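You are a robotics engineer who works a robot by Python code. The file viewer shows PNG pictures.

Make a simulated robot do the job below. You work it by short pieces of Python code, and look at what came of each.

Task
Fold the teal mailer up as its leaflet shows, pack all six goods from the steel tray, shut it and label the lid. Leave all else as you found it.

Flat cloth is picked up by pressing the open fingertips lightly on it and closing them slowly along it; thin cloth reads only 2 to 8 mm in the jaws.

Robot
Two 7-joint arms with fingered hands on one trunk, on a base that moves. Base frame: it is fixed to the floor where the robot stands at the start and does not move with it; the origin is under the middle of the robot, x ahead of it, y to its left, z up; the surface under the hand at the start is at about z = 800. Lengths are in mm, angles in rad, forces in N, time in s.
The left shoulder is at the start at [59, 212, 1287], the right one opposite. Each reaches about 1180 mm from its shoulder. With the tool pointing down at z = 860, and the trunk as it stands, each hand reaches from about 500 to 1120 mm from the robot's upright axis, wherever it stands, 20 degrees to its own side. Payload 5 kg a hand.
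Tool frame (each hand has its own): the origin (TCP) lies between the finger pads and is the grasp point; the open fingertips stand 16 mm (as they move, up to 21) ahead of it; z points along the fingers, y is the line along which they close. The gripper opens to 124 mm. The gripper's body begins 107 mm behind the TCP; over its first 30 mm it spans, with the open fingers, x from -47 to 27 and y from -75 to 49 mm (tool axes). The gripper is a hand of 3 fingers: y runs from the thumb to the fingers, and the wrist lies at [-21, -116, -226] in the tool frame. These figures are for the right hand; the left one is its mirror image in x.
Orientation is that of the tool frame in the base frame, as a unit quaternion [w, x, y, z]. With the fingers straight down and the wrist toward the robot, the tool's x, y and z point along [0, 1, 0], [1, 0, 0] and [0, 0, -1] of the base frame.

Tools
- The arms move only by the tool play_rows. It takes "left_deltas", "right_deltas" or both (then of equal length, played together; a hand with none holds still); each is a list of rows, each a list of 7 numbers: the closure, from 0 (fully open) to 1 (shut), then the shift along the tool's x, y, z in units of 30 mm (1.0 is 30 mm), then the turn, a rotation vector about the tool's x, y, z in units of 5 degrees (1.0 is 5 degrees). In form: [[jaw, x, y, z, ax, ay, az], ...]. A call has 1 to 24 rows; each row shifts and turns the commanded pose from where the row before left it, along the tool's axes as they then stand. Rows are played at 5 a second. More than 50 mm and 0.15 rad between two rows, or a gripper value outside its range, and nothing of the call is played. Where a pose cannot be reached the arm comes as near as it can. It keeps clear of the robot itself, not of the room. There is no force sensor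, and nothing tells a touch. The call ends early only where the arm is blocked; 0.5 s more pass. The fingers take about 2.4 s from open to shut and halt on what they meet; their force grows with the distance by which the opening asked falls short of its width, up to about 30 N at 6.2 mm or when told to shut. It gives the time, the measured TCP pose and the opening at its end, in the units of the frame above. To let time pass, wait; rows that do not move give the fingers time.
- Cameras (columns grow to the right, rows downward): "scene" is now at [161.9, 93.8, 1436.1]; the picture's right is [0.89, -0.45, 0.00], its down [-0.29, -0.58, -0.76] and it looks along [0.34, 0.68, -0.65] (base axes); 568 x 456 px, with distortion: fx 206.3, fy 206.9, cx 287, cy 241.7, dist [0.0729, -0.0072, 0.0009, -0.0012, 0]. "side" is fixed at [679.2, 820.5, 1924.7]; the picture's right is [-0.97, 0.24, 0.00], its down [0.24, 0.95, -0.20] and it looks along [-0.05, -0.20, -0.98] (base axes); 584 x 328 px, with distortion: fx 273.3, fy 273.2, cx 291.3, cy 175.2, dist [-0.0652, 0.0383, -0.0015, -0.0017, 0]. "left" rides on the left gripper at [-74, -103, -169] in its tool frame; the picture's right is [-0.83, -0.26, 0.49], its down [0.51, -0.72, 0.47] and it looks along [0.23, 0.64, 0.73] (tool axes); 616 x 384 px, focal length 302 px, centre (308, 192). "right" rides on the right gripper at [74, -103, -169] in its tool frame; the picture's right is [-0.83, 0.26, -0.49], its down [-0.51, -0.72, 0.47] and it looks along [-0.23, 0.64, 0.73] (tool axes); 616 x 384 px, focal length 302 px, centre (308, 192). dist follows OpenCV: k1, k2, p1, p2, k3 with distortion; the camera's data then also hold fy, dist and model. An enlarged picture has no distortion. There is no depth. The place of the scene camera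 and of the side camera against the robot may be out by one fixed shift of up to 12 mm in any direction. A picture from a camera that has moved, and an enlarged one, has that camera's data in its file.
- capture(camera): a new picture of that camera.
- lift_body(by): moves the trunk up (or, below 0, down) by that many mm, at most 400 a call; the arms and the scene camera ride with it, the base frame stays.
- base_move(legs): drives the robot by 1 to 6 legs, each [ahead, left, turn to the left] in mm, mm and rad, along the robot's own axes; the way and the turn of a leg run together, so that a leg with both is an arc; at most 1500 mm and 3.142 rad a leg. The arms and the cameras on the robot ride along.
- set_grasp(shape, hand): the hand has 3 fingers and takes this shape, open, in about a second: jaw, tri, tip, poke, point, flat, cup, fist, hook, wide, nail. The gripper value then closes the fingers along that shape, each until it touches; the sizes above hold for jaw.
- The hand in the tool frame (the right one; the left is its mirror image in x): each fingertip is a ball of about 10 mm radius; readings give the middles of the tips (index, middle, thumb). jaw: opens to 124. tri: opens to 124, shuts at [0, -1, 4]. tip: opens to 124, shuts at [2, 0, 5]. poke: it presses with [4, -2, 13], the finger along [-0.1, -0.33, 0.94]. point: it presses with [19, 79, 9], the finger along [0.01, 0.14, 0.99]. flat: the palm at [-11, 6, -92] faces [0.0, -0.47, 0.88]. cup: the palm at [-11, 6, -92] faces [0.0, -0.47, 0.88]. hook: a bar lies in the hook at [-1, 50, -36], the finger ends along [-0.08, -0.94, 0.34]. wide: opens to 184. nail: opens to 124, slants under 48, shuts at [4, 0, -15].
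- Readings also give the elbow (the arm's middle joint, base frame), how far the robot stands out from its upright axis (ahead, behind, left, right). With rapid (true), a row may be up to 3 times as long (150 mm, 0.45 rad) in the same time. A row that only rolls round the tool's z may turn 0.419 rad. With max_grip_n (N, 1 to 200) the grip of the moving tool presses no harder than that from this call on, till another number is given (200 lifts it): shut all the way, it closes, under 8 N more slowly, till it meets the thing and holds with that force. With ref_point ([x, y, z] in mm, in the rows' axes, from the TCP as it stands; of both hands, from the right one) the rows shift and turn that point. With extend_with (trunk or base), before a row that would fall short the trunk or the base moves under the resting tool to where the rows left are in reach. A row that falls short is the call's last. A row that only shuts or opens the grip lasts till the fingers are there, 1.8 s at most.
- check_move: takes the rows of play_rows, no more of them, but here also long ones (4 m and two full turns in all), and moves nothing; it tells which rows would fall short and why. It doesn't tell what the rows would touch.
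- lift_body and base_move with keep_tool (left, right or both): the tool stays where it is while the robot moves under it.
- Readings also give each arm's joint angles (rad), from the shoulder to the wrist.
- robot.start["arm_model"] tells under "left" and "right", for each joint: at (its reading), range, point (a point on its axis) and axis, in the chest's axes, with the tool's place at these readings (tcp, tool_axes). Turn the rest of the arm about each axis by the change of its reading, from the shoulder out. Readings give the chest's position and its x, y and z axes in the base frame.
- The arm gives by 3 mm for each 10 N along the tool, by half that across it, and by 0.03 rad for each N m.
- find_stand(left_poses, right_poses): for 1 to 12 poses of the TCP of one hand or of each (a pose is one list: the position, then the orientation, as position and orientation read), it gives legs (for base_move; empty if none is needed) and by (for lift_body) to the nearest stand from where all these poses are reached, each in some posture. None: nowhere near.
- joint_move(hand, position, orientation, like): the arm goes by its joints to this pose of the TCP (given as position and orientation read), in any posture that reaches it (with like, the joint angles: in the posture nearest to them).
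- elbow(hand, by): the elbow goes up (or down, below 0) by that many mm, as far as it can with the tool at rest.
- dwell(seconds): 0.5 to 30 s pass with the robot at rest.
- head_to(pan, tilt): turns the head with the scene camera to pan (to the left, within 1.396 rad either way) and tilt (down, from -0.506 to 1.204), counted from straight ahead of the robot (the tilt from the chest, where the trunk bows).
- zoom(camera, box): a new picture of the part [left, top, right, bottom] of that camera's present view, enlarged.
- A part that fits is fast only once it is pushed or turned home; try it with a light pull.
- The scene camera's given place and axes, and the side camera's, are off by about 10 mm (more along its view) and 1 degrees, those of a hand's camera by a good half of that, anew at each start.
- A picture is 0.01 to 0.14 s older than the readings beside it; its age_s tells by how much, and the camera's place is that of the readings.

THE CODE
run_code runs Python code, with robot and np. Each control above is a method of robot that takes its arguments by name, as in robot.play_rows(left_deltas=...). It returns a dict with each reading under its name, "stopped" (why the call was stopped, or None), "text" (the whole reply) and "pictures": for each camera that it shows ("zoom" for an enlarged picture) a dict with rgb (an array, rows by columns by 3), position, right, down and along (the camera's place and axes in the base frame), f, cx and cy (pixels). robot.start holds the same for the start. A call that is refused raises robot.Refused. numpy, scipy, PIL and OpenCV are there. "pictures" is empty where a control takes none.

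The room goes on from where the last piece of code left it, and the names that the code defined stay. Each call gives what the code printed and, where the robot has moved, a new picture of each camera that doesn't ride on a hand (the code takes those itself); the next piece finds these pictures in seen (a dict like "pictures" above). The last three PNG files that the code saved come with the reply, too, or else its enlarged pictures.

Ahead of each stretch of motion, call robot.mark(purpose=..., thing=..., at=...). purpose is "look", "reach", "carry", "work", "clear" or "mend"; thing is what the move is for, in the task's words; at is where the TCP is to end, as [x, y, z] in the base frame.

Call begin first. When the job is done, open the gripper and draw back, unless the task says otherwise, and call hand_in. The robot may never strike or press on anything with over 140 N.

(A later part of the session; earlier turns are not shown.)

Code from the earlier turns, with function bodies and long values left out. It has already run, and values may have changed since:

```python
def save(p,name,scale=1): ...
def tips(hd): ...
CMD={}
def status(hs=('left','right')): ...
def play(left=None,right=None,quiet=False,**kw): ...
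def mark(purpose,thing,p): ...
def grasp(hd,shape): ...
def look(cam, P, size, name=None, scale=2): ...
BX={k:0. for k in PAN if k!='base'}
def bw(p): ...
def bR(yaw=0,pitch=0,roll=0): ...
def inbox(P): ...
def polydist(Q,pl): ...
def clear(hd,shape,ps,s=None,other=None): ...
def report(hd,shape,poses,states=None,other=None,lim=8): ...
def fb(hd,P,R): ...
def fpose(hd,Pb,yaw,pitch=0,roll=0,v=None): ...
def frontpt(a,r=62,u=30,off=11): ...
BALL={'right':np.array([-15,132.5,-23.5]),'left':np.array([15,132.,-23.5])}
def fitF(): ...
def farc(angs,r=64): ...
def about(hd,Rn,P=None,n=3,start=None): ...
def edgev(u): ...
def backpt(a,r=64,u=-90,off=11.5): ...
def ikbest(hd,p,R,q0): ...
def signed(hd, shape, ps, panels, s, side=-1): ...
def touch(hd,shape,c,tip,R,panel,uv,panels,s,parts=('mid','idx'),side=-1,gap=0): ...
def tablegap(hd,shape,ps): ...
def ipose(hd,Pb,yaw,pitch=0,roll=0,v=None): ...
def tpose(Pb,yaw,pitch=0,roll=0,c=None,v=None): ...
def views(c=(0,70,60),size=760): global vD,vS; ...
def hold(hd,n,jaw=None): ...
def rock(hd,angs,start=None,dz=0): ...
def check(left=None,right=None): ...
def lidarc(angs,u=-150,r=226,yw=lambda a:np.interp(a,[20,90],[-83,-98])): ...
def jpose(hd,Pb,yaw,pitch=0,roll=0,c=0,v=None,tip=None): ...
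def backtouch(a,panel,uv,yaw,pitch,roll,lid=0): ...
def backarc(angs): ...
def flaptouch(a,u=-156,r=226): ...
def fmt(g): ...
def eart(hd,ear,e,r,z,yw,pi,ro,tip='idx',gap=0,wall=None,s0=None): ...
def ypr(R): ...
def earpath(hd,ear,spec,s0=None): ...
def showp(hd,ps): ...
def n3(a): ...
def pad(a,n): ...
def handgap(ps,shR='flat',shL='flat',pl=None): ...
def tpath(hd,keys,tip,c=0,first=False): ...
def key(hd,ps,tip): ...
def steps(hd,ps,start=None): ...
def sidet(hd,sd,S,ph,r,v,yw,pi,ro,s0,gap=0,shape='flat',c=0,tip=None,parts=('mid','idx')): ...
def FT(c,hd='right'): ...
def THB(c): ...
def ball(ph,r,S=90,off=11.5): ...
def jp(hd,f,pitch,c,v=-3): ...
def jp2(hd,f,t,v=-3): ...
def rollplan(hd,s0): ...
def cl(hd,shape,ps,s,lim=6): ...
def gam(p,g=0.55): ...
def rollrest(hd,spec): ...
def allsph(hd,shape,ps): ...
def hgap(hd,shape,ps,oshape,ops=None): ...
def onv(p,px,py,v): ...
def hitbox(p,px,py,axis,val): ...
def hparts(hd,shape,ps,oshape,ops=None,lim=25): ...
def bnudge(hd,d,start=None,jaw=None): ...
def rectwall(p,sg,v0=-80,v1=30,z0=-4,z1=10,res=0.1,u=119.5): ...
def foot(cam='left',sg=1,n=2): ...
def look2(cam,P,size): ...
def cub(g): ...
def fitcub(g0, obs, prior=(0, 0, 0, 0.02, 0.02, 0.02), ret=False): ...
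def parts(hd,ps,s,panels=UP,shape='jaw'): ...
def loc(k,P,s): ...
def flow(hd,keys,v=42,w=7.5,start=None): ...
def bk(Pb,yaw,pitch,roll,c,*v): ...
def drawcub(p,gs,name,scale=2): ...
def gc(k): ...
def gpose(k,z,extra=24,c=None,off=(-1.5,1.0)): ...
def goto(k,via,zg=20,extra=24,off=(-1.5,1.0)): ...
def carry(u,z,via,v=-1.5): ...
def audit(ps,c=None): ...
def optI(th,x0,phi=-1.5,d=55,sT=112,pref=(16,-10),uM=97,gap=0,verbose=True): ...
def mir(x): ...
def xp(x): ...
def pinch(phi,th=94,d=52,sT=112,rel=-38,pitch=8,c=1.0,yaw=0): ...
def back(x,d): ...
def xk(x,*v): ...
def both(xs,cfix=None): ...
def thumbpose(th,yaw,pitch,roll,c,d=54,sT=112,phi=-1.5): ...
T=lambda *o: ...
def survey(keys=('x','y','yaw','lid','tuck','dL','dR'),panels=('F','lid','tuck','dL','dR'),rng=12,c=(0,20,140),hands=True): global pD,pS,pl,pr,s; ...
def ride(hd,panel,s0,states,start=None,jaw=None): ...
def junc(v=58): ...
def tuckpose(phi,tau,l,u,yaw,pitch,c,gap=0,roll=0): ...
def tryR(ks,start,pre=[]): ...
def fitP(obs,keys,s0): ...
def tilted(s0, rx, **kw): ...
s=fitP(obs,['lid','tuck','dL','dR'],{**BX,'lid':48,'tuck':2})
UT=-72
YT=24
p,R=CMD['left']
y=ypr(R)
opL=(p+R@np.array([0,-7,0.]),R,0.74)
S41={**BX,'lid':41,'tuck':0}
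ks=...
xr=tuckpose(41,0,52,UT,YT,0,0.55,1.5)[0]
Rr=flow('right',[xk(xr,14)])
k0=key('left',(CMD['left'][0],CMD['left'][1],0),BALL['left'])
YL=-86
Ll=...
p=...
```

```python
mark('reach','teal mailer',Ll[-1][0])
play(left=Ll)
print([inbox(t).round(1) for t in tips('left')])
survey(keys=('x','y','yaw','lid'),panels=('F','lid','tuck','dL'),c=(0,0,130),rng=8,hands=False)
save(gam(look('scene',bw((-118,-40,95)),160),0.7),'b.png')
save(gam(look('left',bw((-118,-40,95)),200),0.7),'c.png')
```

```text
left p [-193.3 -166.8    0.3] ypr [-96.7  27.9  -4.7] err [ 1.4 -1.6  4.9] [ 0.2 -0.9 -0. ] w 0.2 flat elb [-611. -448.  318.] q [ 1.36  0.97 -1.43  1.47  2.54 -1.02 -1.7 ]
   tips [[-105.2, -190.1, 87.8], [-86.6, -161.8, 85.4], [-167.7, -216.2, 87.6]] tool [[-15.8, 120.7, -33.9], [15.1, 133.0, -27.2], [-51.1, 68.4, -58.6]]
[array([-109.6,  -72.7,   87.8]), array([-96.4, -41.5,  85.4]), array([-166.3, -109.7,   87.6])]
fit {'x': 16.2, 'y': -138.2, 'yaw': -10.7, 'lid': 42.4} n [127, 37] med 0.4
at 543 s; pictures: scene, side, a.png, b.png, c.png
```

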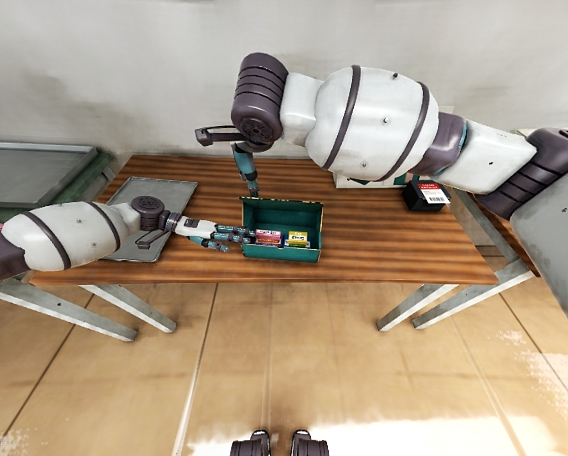

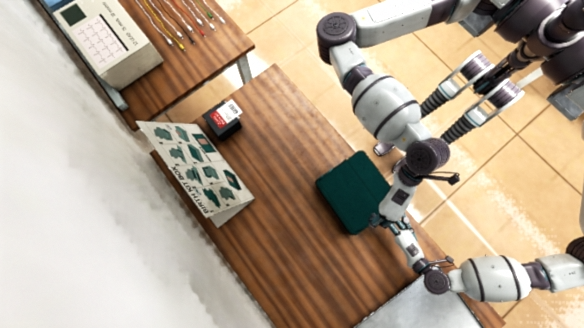

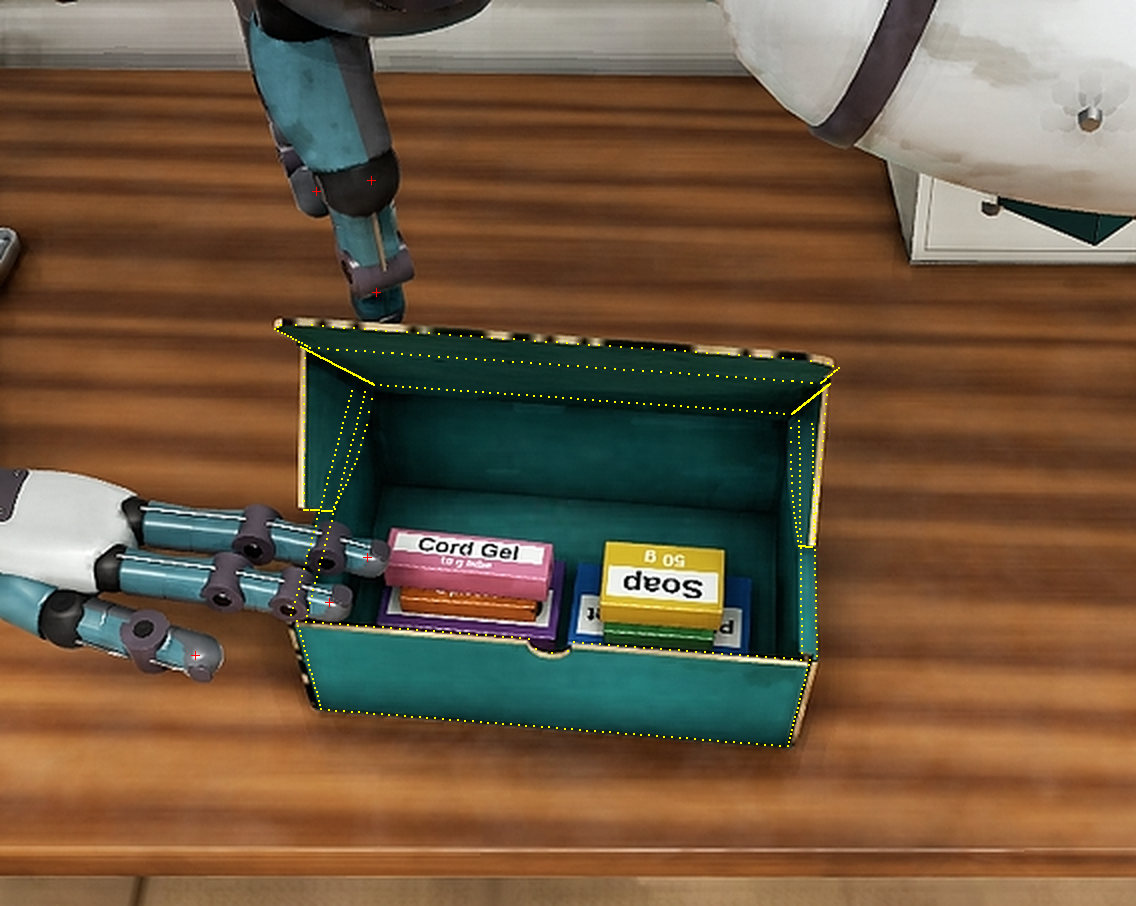

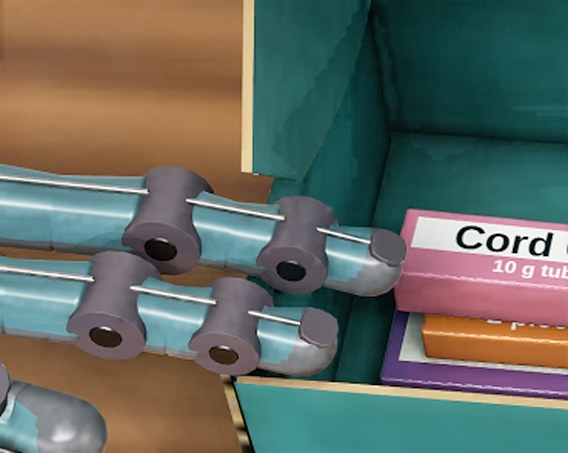

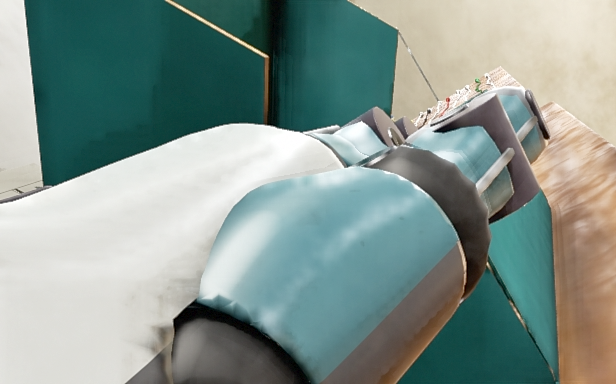

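```python
BX.update(x=16,y=-138.4,yaw=-10.6)
xs=[tuckpose(phi,tau,l,UT,YT,pi_,0.55,0)[0] for phi,tau,l,pi_ in [(43.5,0,52,0),(45,4,52,0),(46,11,52,1),(46,18,52,2),(46,25,51.5,3),(46,32,51,4)]]
Rr=[xp(x) for x in xs]; print(steps('right',Rr),check(right=Rr))
mark('work','tuck flap of the teal mailer',Rr[-1][0])
play(right=Rr)
BX.update(lid=46,tuck=28)
survey(keys=('x','y','yaw','lid','tuck'),panels=('F','lid','tuck'),c=(0,0,140),rng=10)
print([loc('tuck',t,{**BX,**s}).round(1) for t in tips('right')]); status(('left',))
```

```text
[(10, 0.2), (9, 0.0), (10, 1.0), (6, 1.0), (6, 1.0), (6, 1.0)] True
right p [ -78.4 -160.7  229.9] ypr [13.6  3.7 -0.4] err [-1.2 -0.   3.2] [-0.2 -0.5  0.2] w 54.8 jaw elb [ 403. -377.  387.] q [ 1.73  0.5  -1.4   2.07  0.75 -1.45  1.19]
   tips [[-94.7, -126.7, 227.3], [-71.0, -120.6, 227.2], [-69.4, -197.5, 223.5]] tool [[7.9, 36.7, 4.9], [-16.6, 37.0, 5.2], [0.0, -38.2, 4.0]]
fit {'x': 14.2, 'y': -140.1, 'yaw': -10.9, 'lid': 47.6, 'tuck': 28.2} n [206, 42] med 0.44
[array([-109.5,  309.7,  -37.9]), array([-87.3, 299.6, -40.7]), array([-71.2, 370.8, -16.2])]
left p [-193.2 -166.1    2.7] ypr [-97.2  28.5  -4.2] err [ 1.5 -1.   7.3] [ 0.5 -1.6 -0.4] w 0.2 flat elb [-609. -444.  320.] q [ 1.36  0.97 -1.42  1.47  2.55 -1.02 -1.71]
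   tips [[-106.5, -191.4, 86.4], [-87.3, -164.0, 83.8], [-168.9, -216.2, 90.0]] tool [[-16.4, 118.4, -29.9], [13.8, 130.8, -22.4], [-51.1, 68.4, -58.6]]
at 545 s; pictures: scene, side, a.png, b.png, c.png
```

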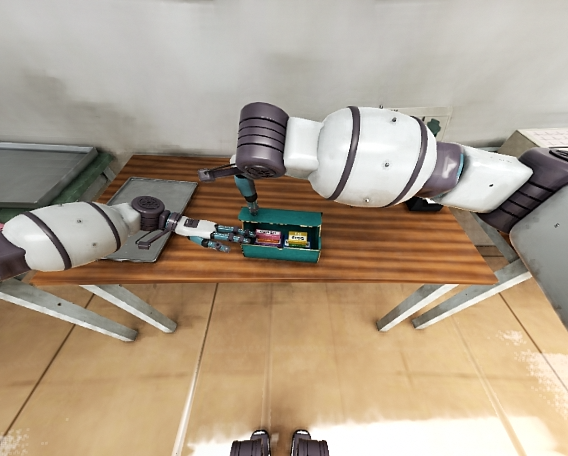

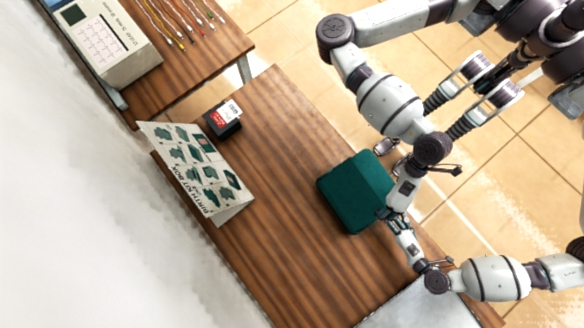

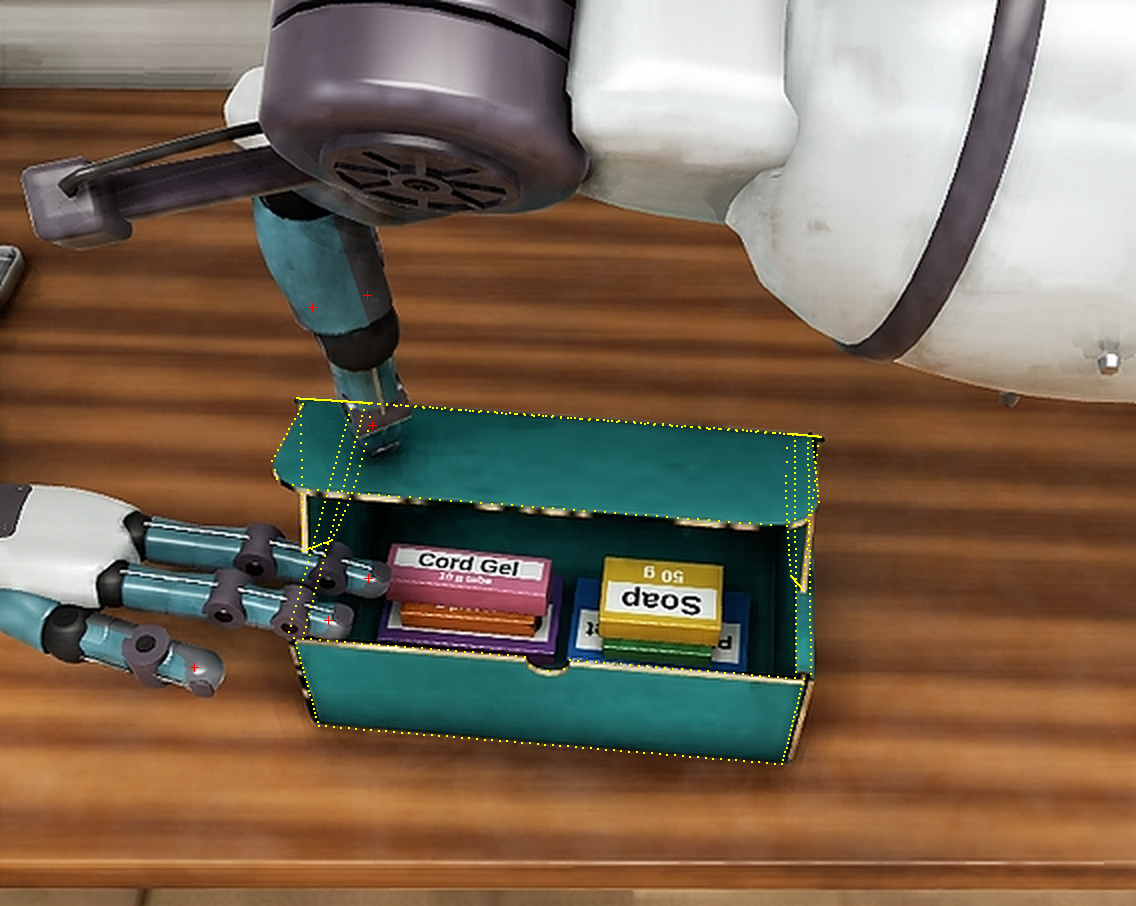

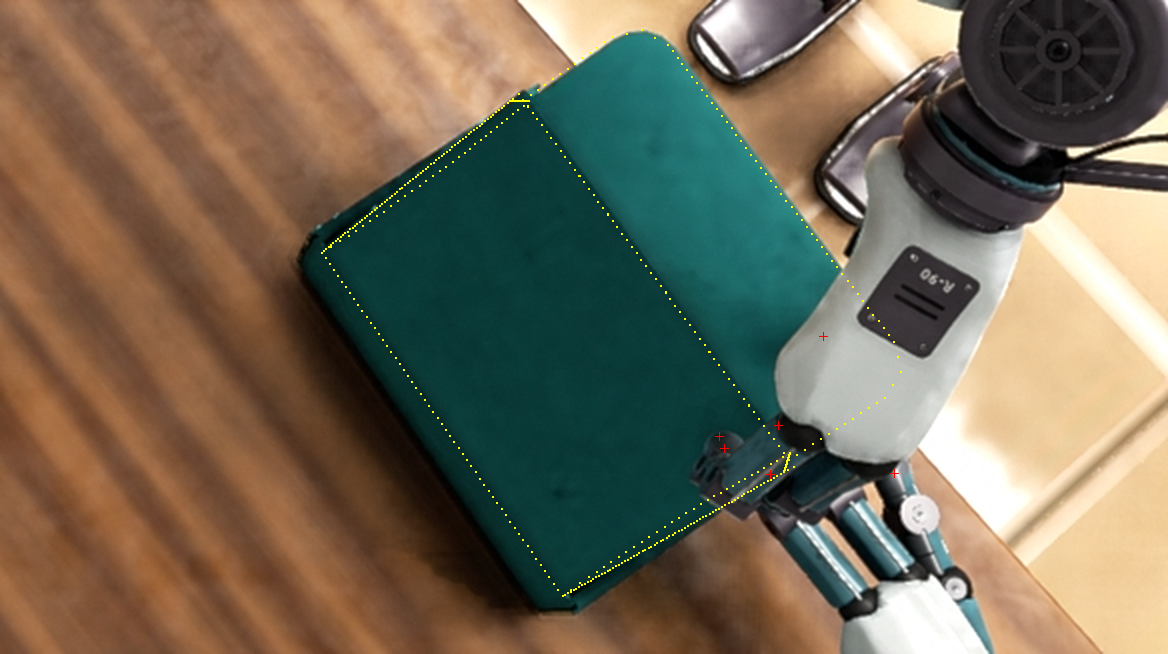

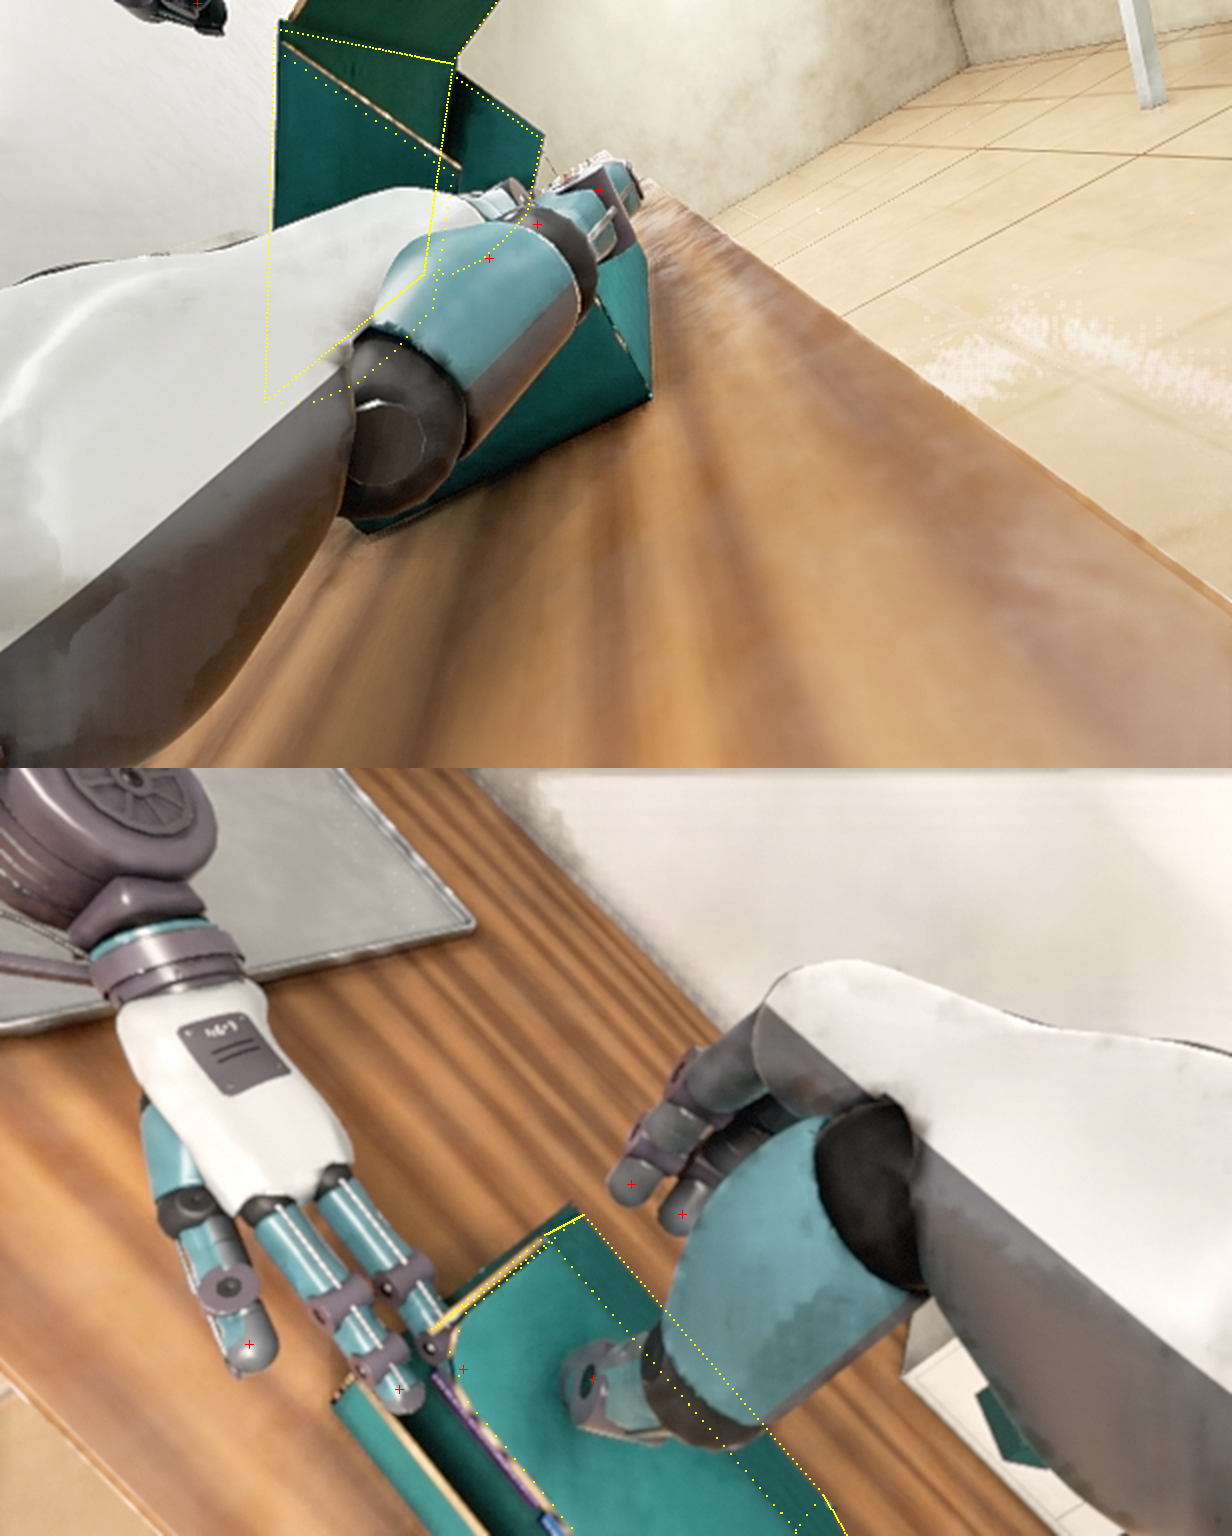

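```python
BX.update(x=14.8,y=-139.6,yaw=-10.8,lid=47.3,tuck=28)
ks=[(35,50,5,-68,23,3),(42,50,6,-62,21,4),(49,50,7,-55,19,4),(56,49.5,8,-48,17,4),(63,49,10,-42,15,3.5),(70,48.5,11,-38,14,3)]
xs=[tuckpose(47.3,tau,l,u,yw,pi_,0.55,g-2.5)[0] for tau,l,pi_,u,yw,g in ks]
Rr=[xp(x) for x in xs]; print(steps('right',Rr),check(right=Rr)); report('right','jaw',Rr,[{'tuck':k[0]} for k in ks],lim=14)
mark('work','tuck flap of the teal mailer',Rr[-1][0])
play(right=Rr)
BX.update(tuck=68)
survey(keys=('x','y','yaw','lid','tuck'),panels=('F','lid','tuck'),c=(0,0,140),rng=10)
print([loc('tuck',t,{**BX,**s}).round(1) for t in tips('right')]); status(('left',))
```

```text
[(7, 1.6), (9, 2.2), (10, 2.2), (10, 2.2), (9, 2.8), (8, 1.4)] True
right 6 rows: th-tuck -3@5, idx-lid 4@5, mid-lid 9@5, idx-tuck 9@4
right p [ -40.9 -175.9  197.6] ypr [ 3.4 10.6  0.1] err [-1.6 -3.2  2.3] [-0.4  0.1  0.2] w 58.1 jaw elb [ 423. -400.  358.] q [ 1.65  0.56 -1.45  2.18  0.5  -1.54  1.4 ]
   tips [[-51.0, -139.4, 199.6], [-26.6, -137.6, 199.3], [-36.7, -216.8, 186.5]] tool [[7.9, 36.7, 4.9], [-16.6, 37.0, 5.2], [-1.8, -42.5, 3.3]]
fit {'x': 15.1, 'y': -139.0, 'yaw': -11.0, 'lid': 47.0, 'tuck': 68.5} n [115, 54] med 0.32
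[array([-64.8, 306.2,   2.8]), array([-41.2, 300.4,   5.7]), array([-35.9, 378.6, -14.5])]
left p [-193.1 -165.8    2.4] ypr [-97.   28.2  -4.4] err [ 1.6 -0.7  7. ] [ 0.4 -1.3 -0.2] w 118.9 flat elb [-609. -444.  320.] q [ 1.36  0.97 -1.42  1.47  2.54 -1.02 -1.7 ]
   tips [[-106.2, -190.1, 85.8], [-86.9, -161.4, 85.8], [-168.1, -215.6, 89.7]] tool [[-16.0, 118.0, -30.2], [15.3, 131.8, -25.2], [-51.1, 68.4, -58.6]]
at 547 s; pictures: scene, side, a.png, b.png, c.png
```

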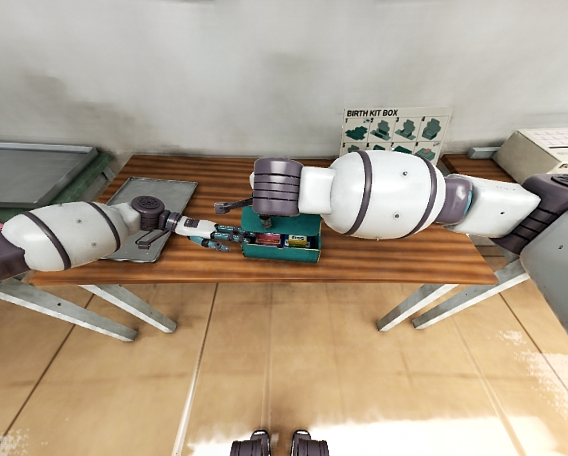

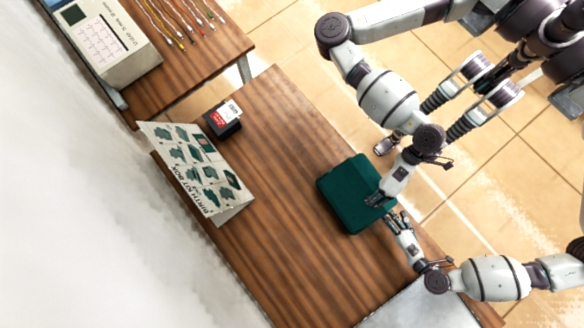

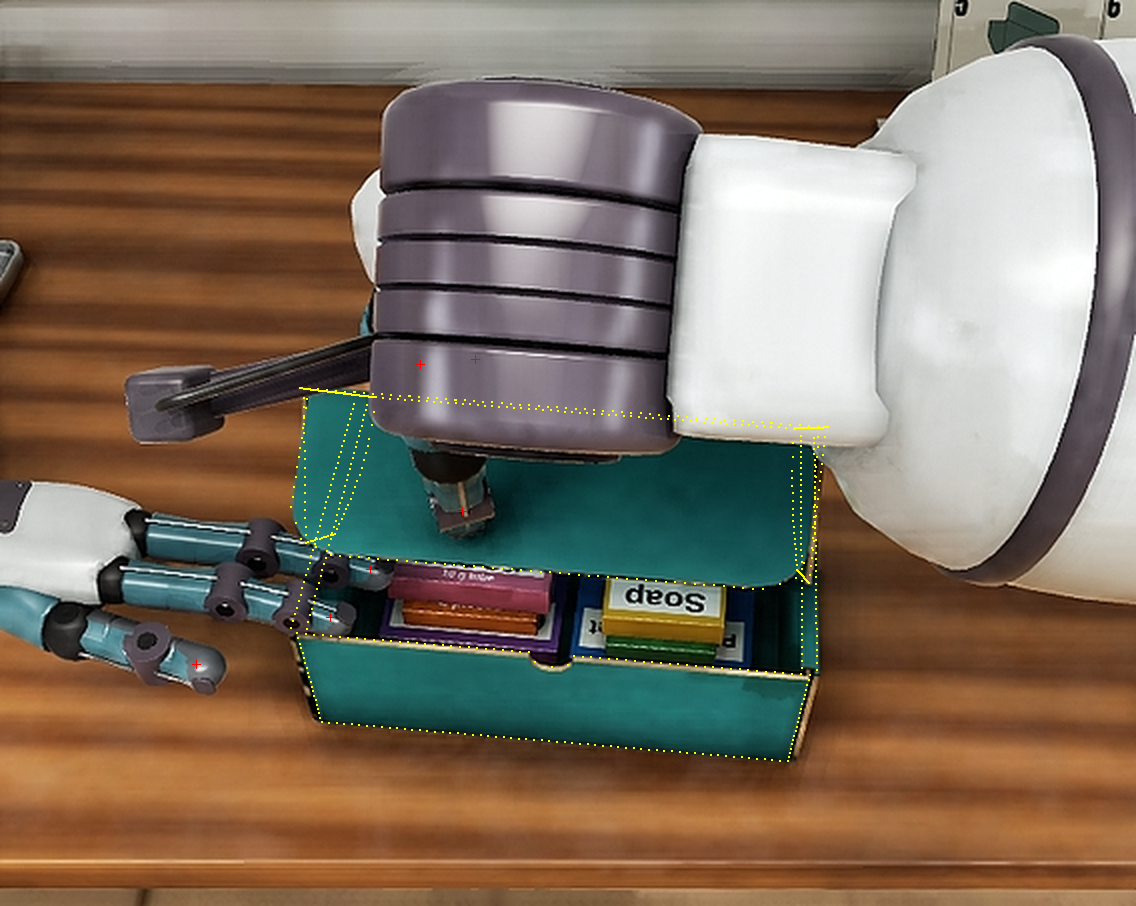

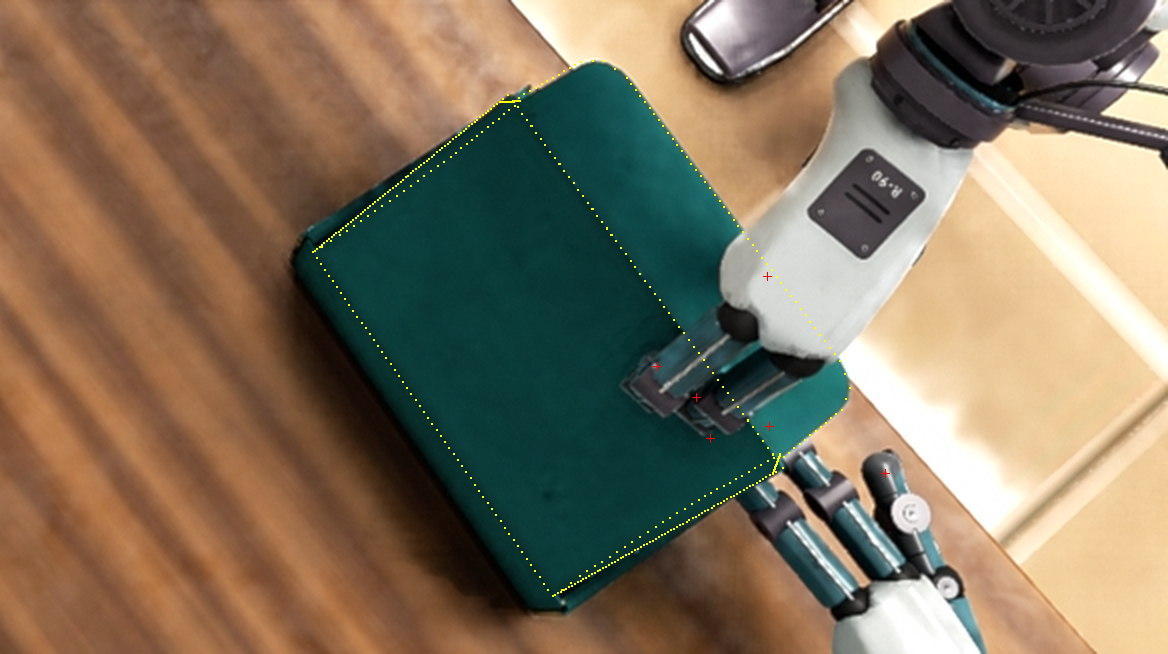

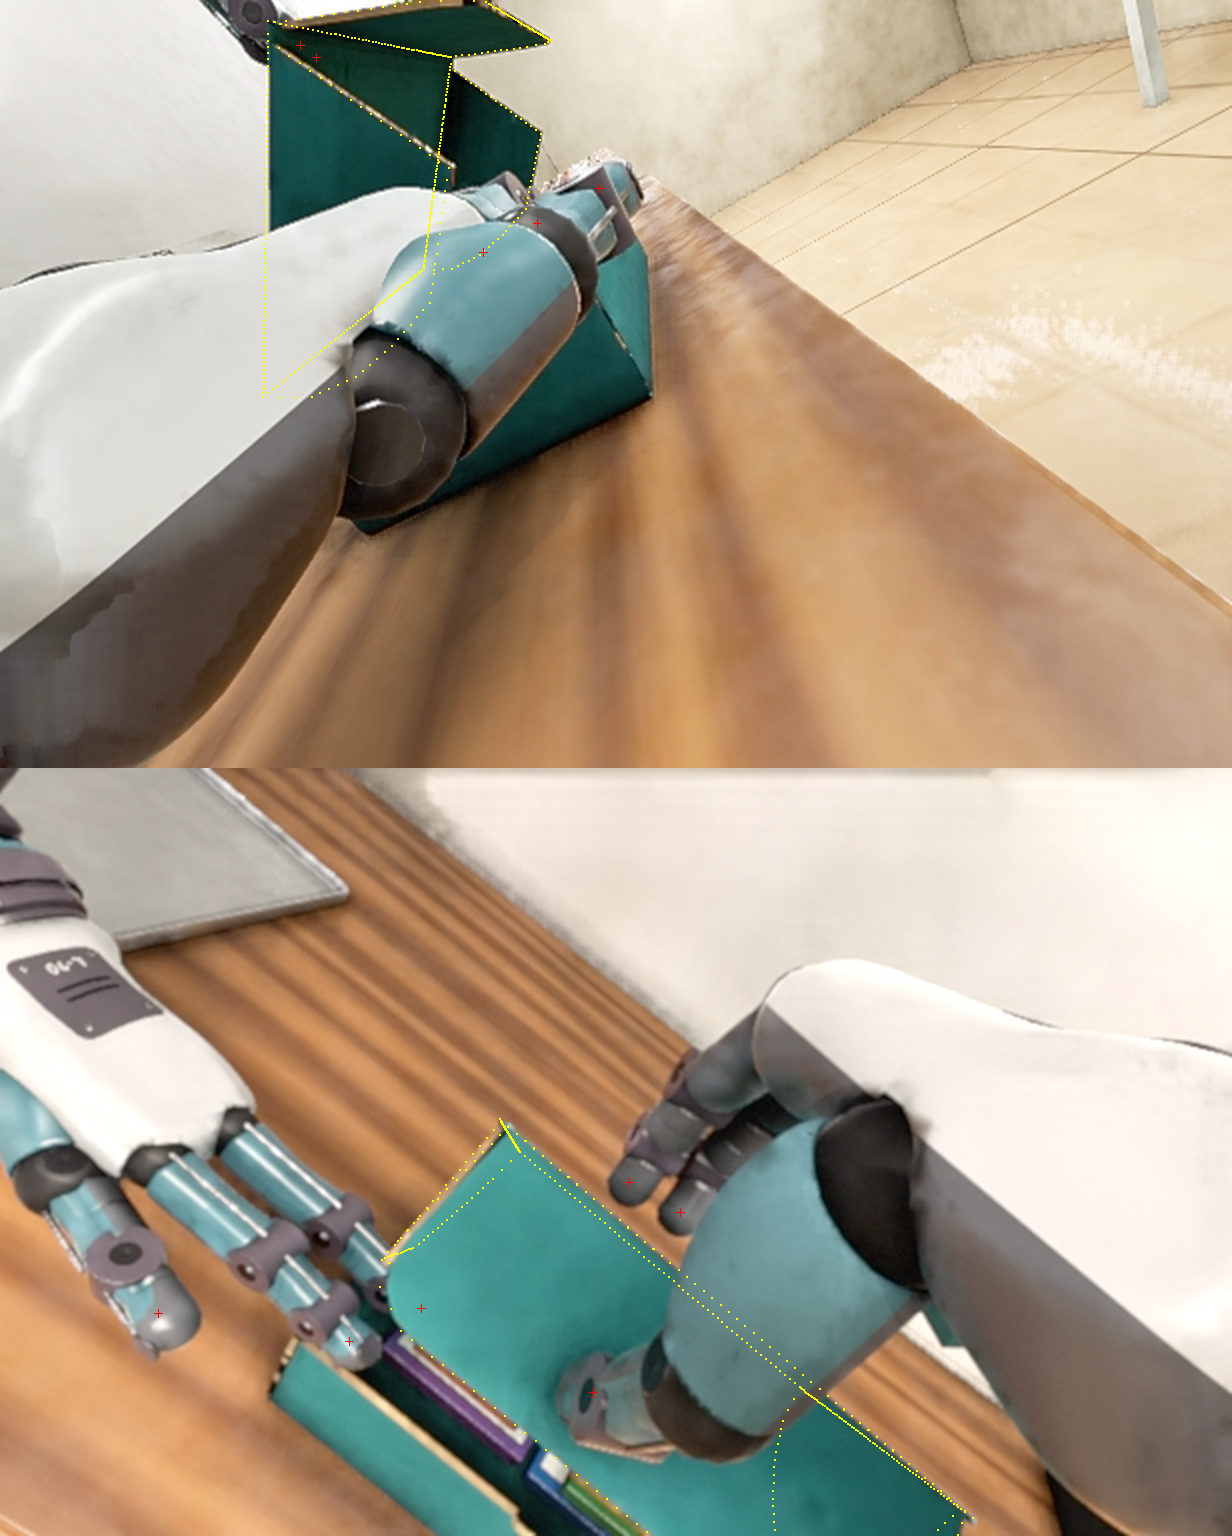

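```python
BX.update(x=15.1,y=-139.2,yaw=-10.9,lid=47.1,tuck=68.5)
k0=key('left',(CMD['left'][0],CMD['left'][1],0),BALL['left']); print(np.round(k0[1]),np.round(k0[2:],1))
def stop_pose(v,z,u=-42):
    R=bR(-86.5,1,-9); T=bw((u-72,v,z)); return (T-R@THB(0),R,0.)
sp=stop_pose(95.8,66); print([inbox(sp[0]+sp[1]@np.array(t)).round(1) for t in((-9,71,4),(16,72,5),(0,-72,2))],cl('left','jaw',sp,BX,12))
Ll=tpath('left',[k0,(1,(-97,-43,85),YL,27,-5),(1,(-101,-49,93),YL,27,-5),(1,(-118,-53,98),YL,27,-5),(1,(-146,-50,102),YL,25,-5),(2,(-172,5,118),YL,16,-7),(3,(-130,112,146),YL,5,-9),(1,(-98,134,150),YL,2,-9)],BALL['left'])
for p in Ll: print(inbox(p[0]).round(),inbox(p[0]+p[1]@BALL['left']).round(),cl('left','flat',p,BX,12),hgap('left','flat',p,'jaw'))
print(steps('left',Ll))
L2=flow('left',[(stop_pose(118,120,-120)[0],*ypr(sp[1]),0.),(stop_pose(108,92,-48)[0],*ypr(sp[1]),0.,34),(stop_pose(102,68)[0],*ypr(sp[1]),0.,18),(sp[0],*ypr(sp[1]),0.,4)],start=Ll[-1])
report('left','jaw',[Ll[-1]]+L2,lim=14); print(min(hgap('left','jaw',p,'jaw') for p in L2),len(L2),check(left=Ll+L2))
```

```text
[-95. -40.  75.] [-85.6  27.   -5.    0. ]
[array([29.3, 95.5, 68.9]), array([ 28.8, 120.1,  64. ]), array([-114.,   96.,   67.])] {'idx-B': 0.8, 'idx-lid': 2.4, 'th-B': 0.2, 'th-lid': 2.7, 'th-eBL': 4.2, 'th-dL': 4.8, 'th-SL': 7.2, 'th-spL': 8.8, 'th-IL': 6.8}
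[-203.  -67.    5.] [-97. -43.  85.] {'mid-eFL': -0.3, 'mid-dL': -0.7, 'mid-SL': -2.2, 'mid-spL': -4.4, 'mid-IL': -4.4, 'idx-F': -1.7, 'idx-eFL': 0.0, 'idx-SL': -2.0, 'idx-spL': -2.2, 'idx-IL': -2.1} 96.0
[-207.  -73.   13.] [-101.  -49.   93.] {'mid-eFL': 6.9, 'mid-dL': -1.0, 'mid-SL': 3.9, 'mid-spL': 3.6, 'mid-IL': 4.1, 'idx-F': 2.0, 'idx-eFL': 6.6, 'idx-SL': 6.0, 'idx-spL': 4.2, 'idx-IL': 4.2} 90.9
[-224.  -77.   18.] [-118.  -53.   98.] {'mid-eFL': 8.9, 'mid-dL': 2.5, 'mid-SL': 7.0, 'mid-spL': 5.2, 'mid-IL': 5.2, 'idx-F': 7.1, 'idx-eFL': 8.6, 'idx-SL': 6.9, 'idx-spL': 7.6, 'idx-IL': 8.5} 96.2
[-255.  -75.   26.] [-146.  -50.  102.] {} 109.2
[-278.  -54.   42.] [-164.  -29.  109.] {} 111.2
[-291.  -21.   61.] [-172.    5.  118.] {} 111.4
[-289.   14.   80.] [-166.   41.  128.] {} 106.8
[-276.   52.   98.] [-150.   79.  138.] {} 100.8
[-258.   85.  114.] [-130.  112.  146.] {} 103.5
[-228.  106.  125.] [-98. 134. 150.] {} 92.7
[(10, 0.4), (11, 0.0), (18, 0.0), (32, 2.0), (34, 4.2), (41, 5.0), (40, 4.0), (45, 3.8), (40, 3.4), (39, 3.0)]
left 9 rows: th-B 0@8, idx-B 1@8, idx-lid 2@8, th-lid 3@8, th-eBL 4@8, th-dL 5@8, th-IL 7@8, th-SL 7@8, th-spL 9@8
54.8 8 True
at 547 s; pictures: scene, side
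```

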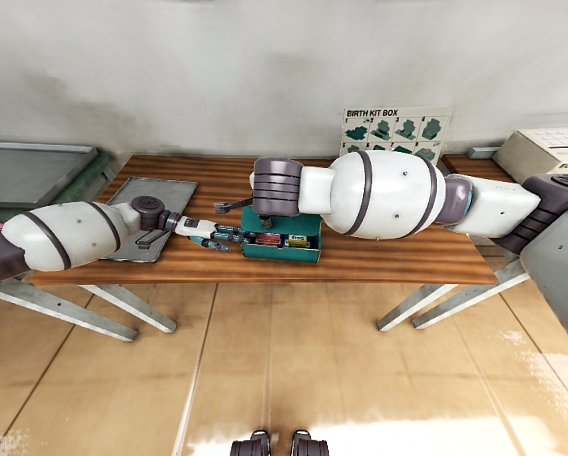

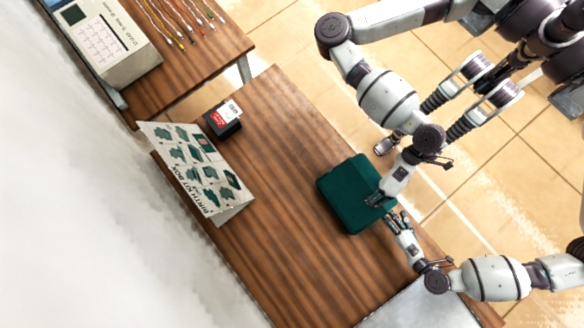

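```python
mark('reach','teal mailer',stop_pose(95.8,66,-30)[0])
play(left=Ll)
grasp('left','jaw')
survey(keys=('x','y','yaw','lid','tuck'),panels=('F','lid','tuck'),c=(0,0,140),rng=12)
print([loc('tuck',t,{**BX,**s}).round(1) for t in tips('right')]); status()
```

```text
left p [-187.2    6.8  125.2] ypr [-96.9   2.2  -8.9] err [ 1.1 -1.6  0.7] [ 0.1 -0.2  0. ] w 0.0 flat elb [-487. -319.  408.] q [ 1.76  0.67 -1.52  1.08  2.17 -1.33 -1.27]
   tips [[-71.8, -18.4, 161.5], [-55.7, 9.1, 151.3], [-126.8, -42.3, 193.5]] tool [[-15.9, 118.8, -29.7], [14.6, 131.1, -23.7], [-51.1, 68.4, -58.6]]
fit {'x': 15.9, 'y': -127.4, 'yaw': -11.3, 'lid': 50.2, 'tuck': 59.8} n [128, 62] med 0.45
[array([-63.6, 307.9,  -4.6]), array([-40. , 301.7,  -2.3]), array([-37.3, 377.8, -15.1])]
left p [-187.2    7.2  124.9] ypr [-97.    2.2  -8.8] err [ 1.  -1.1  0.4] [ 0.2 -0.2 -0.1] w 118.9 jaw elb [-487. -319.  408.] q [ 1.76  0.67 -1.52  1.07  2.17 -1.33 -1.27]
   tips [[-122.2, -10.3, 123.4], [-110.5, 12.8, 120.1], [-252.3, 2.9, 119.2]] tool [[-8.8, 66.6, 5.5], [15.9, 75.2, 5.3], [-11.6, -64.2, 5.1]]
right p [ -40.8 -173.7  196. ] ypr [ 3.4 10.6 -0.1] err [-1.5 -1.   0.7] [-0.4 -0.1  0.2] w 55.6 jaw elb [ 428. -401.  359.] q [ 1.65  0.56 -1.46  2.18  0.5  -1.53  1.4 ]
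   tips [[-50.9, -137.3, 197.9], [-26.5, -135.5, 197.7], [-38.9, -210.8, 186.2]] tool [[7.9, 36.7, 4.9], [-16.6, 37.0, 5.2], [0.3, -38.3, 2.8]]
at 551 s; pictures: scene, side, a.png, b.png, c.png
```

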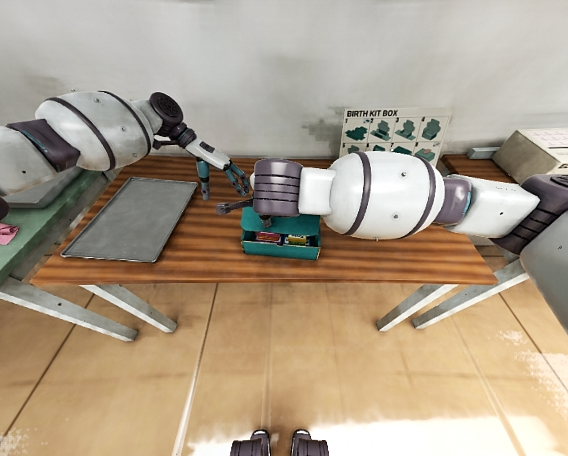

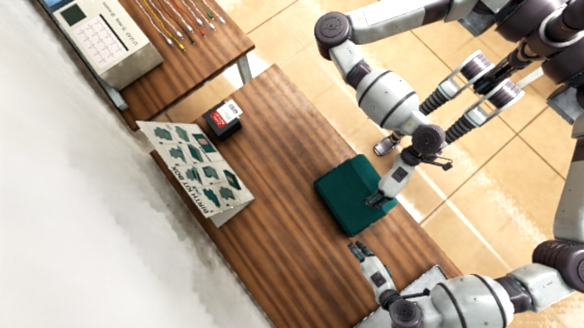

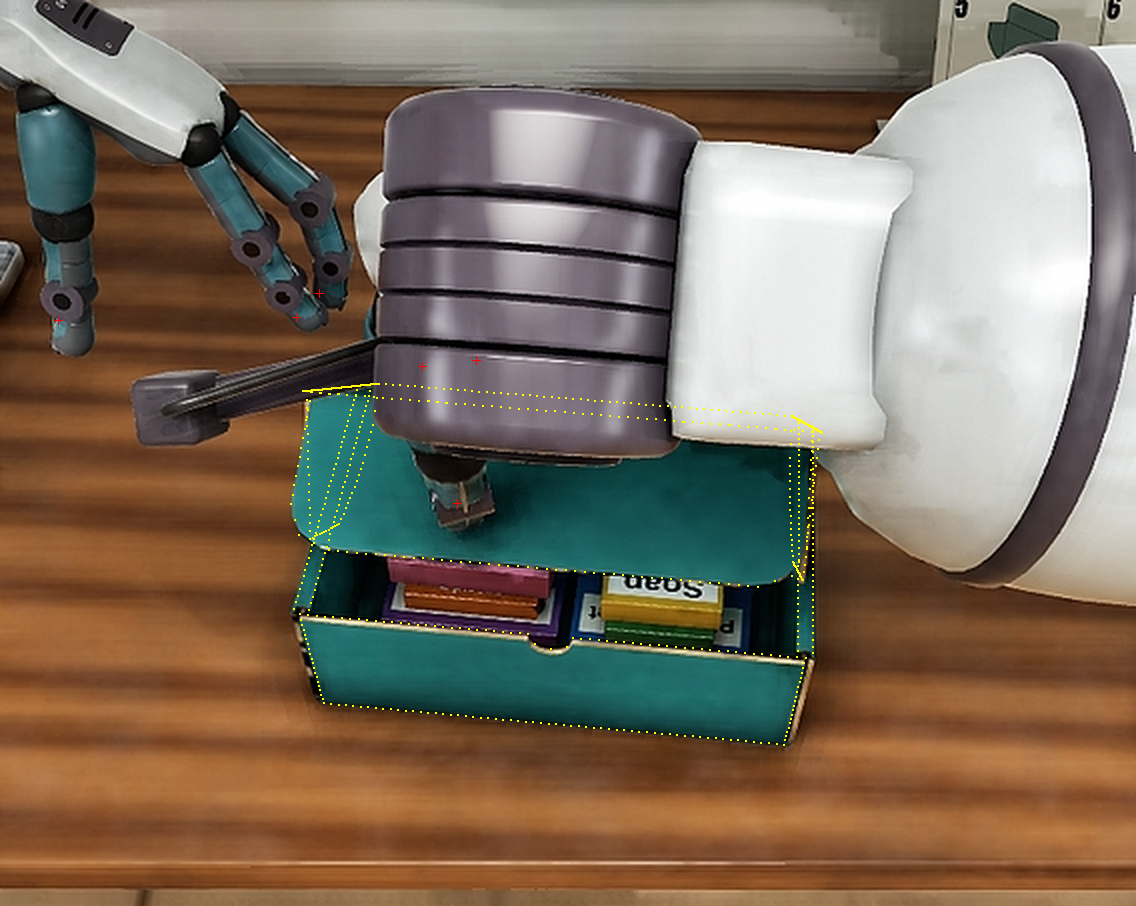

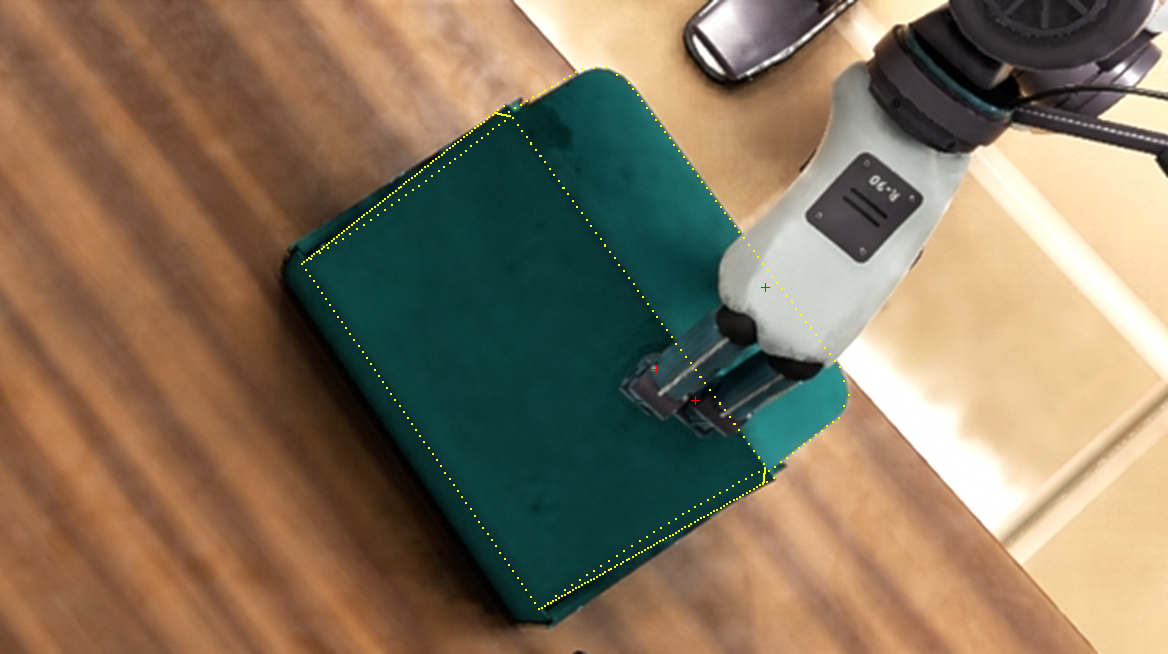

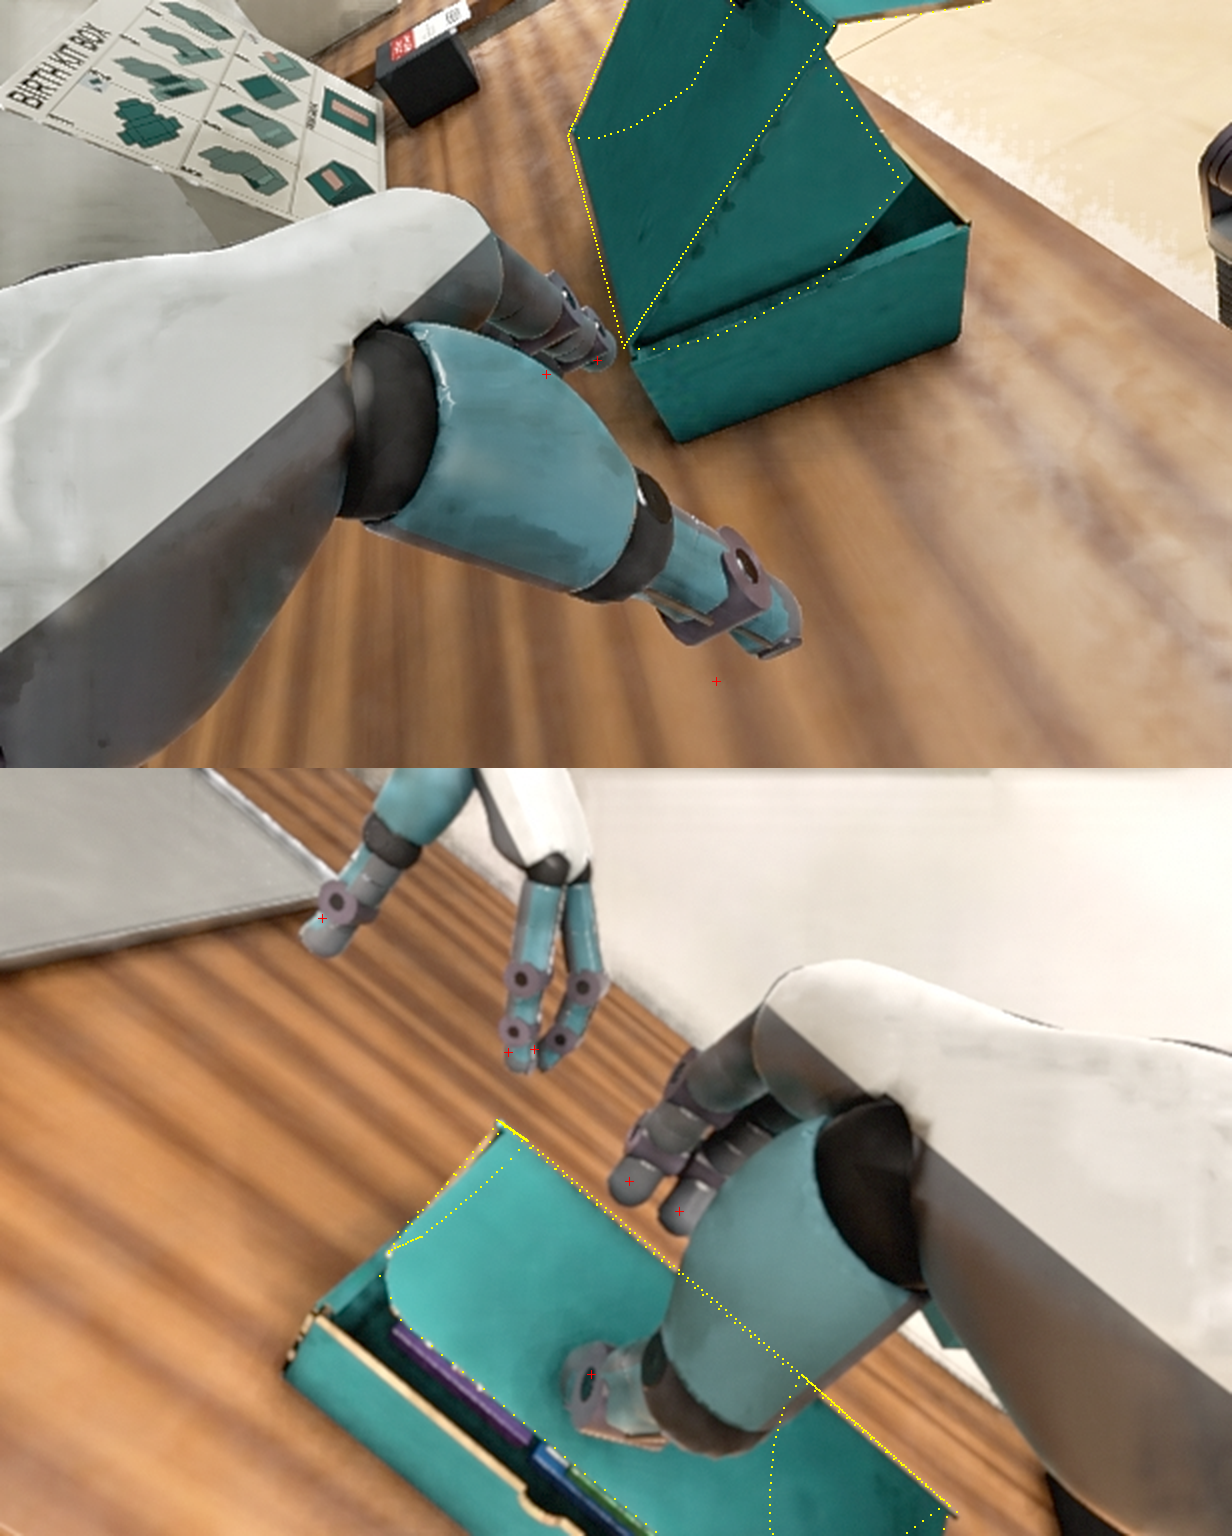

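```python
BX.update(x=15.9,y=-127.4,yaw=-11.3,lid=50.2,tuck=60)
sp=stop_pose(95.3,64,-30)
L2=flow('left',[(stop_pose(124,120,-120)[0],*ypr(sp[1]),0.),(stop_pose(110,94,-40)[0],*ypr(sp[1]),0.,34),(stop_pose(102,66,-30)[0],*ypr(sp[1]),0.,18),(sp[0],*ypr(sp[1]),0.,4)])
report('left','jaw',L2[:-1],lim=14); print(min(hgap('left','jaw',p,'jaw') for p in L2),len(L2),check(left=L2))
mark('reach','teal mailer',sp[0])
play(left=L2)
print([inbox(t).round(1) for t in tips('left')])
survey(keys=('x','y','yaw','lid','tuck'),panels=('F','lid','tuck'),c=(0,0,120),rng=8,hands=False)
save(gam(look('side',bw((-30,90,66)),260),0.6),'c.png',2)
```

```text
left 8 rows: th-B 3@7, idx-B 4@7, idx-lid 5@7, th-lid 6@7, th-dL 13@7
51.7 9 True
left p [  6.9 -24.5  68.1] ypr [-97.8   1.1  -8.8] err [ 1.  -1.3 -0.1] [ 0.2 -0.1  0. ] w 123.0 jaw elb [-389. -285.  379.] q [ 1.73  0.44 -1.6   1.1   2.11 -1.12 -1.09]
   tips [[71.5, -42.5, 64.2], [80.2, -18.8, 62.0], [-64.5, -15.2, 64.7]] tool [[-8.1, 66.4, 6.5], [16.6, 71.7, 5.0], [-0.1, -72.0, 2.1]]
[array([37.9, 94.2, 64.2]), array([ 41.7, 119.1,  62. ]), array([-100.8,   94.3,   64.7])]
fit {'x': 16.0, 'y': -127.3, 'yaw': -11.3, 'lid': 51.3, 'tuck': 57.4} n [119, 49] med 0.34
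at 554 s; pictures: scene, side, a.png, b.png, c.png
```

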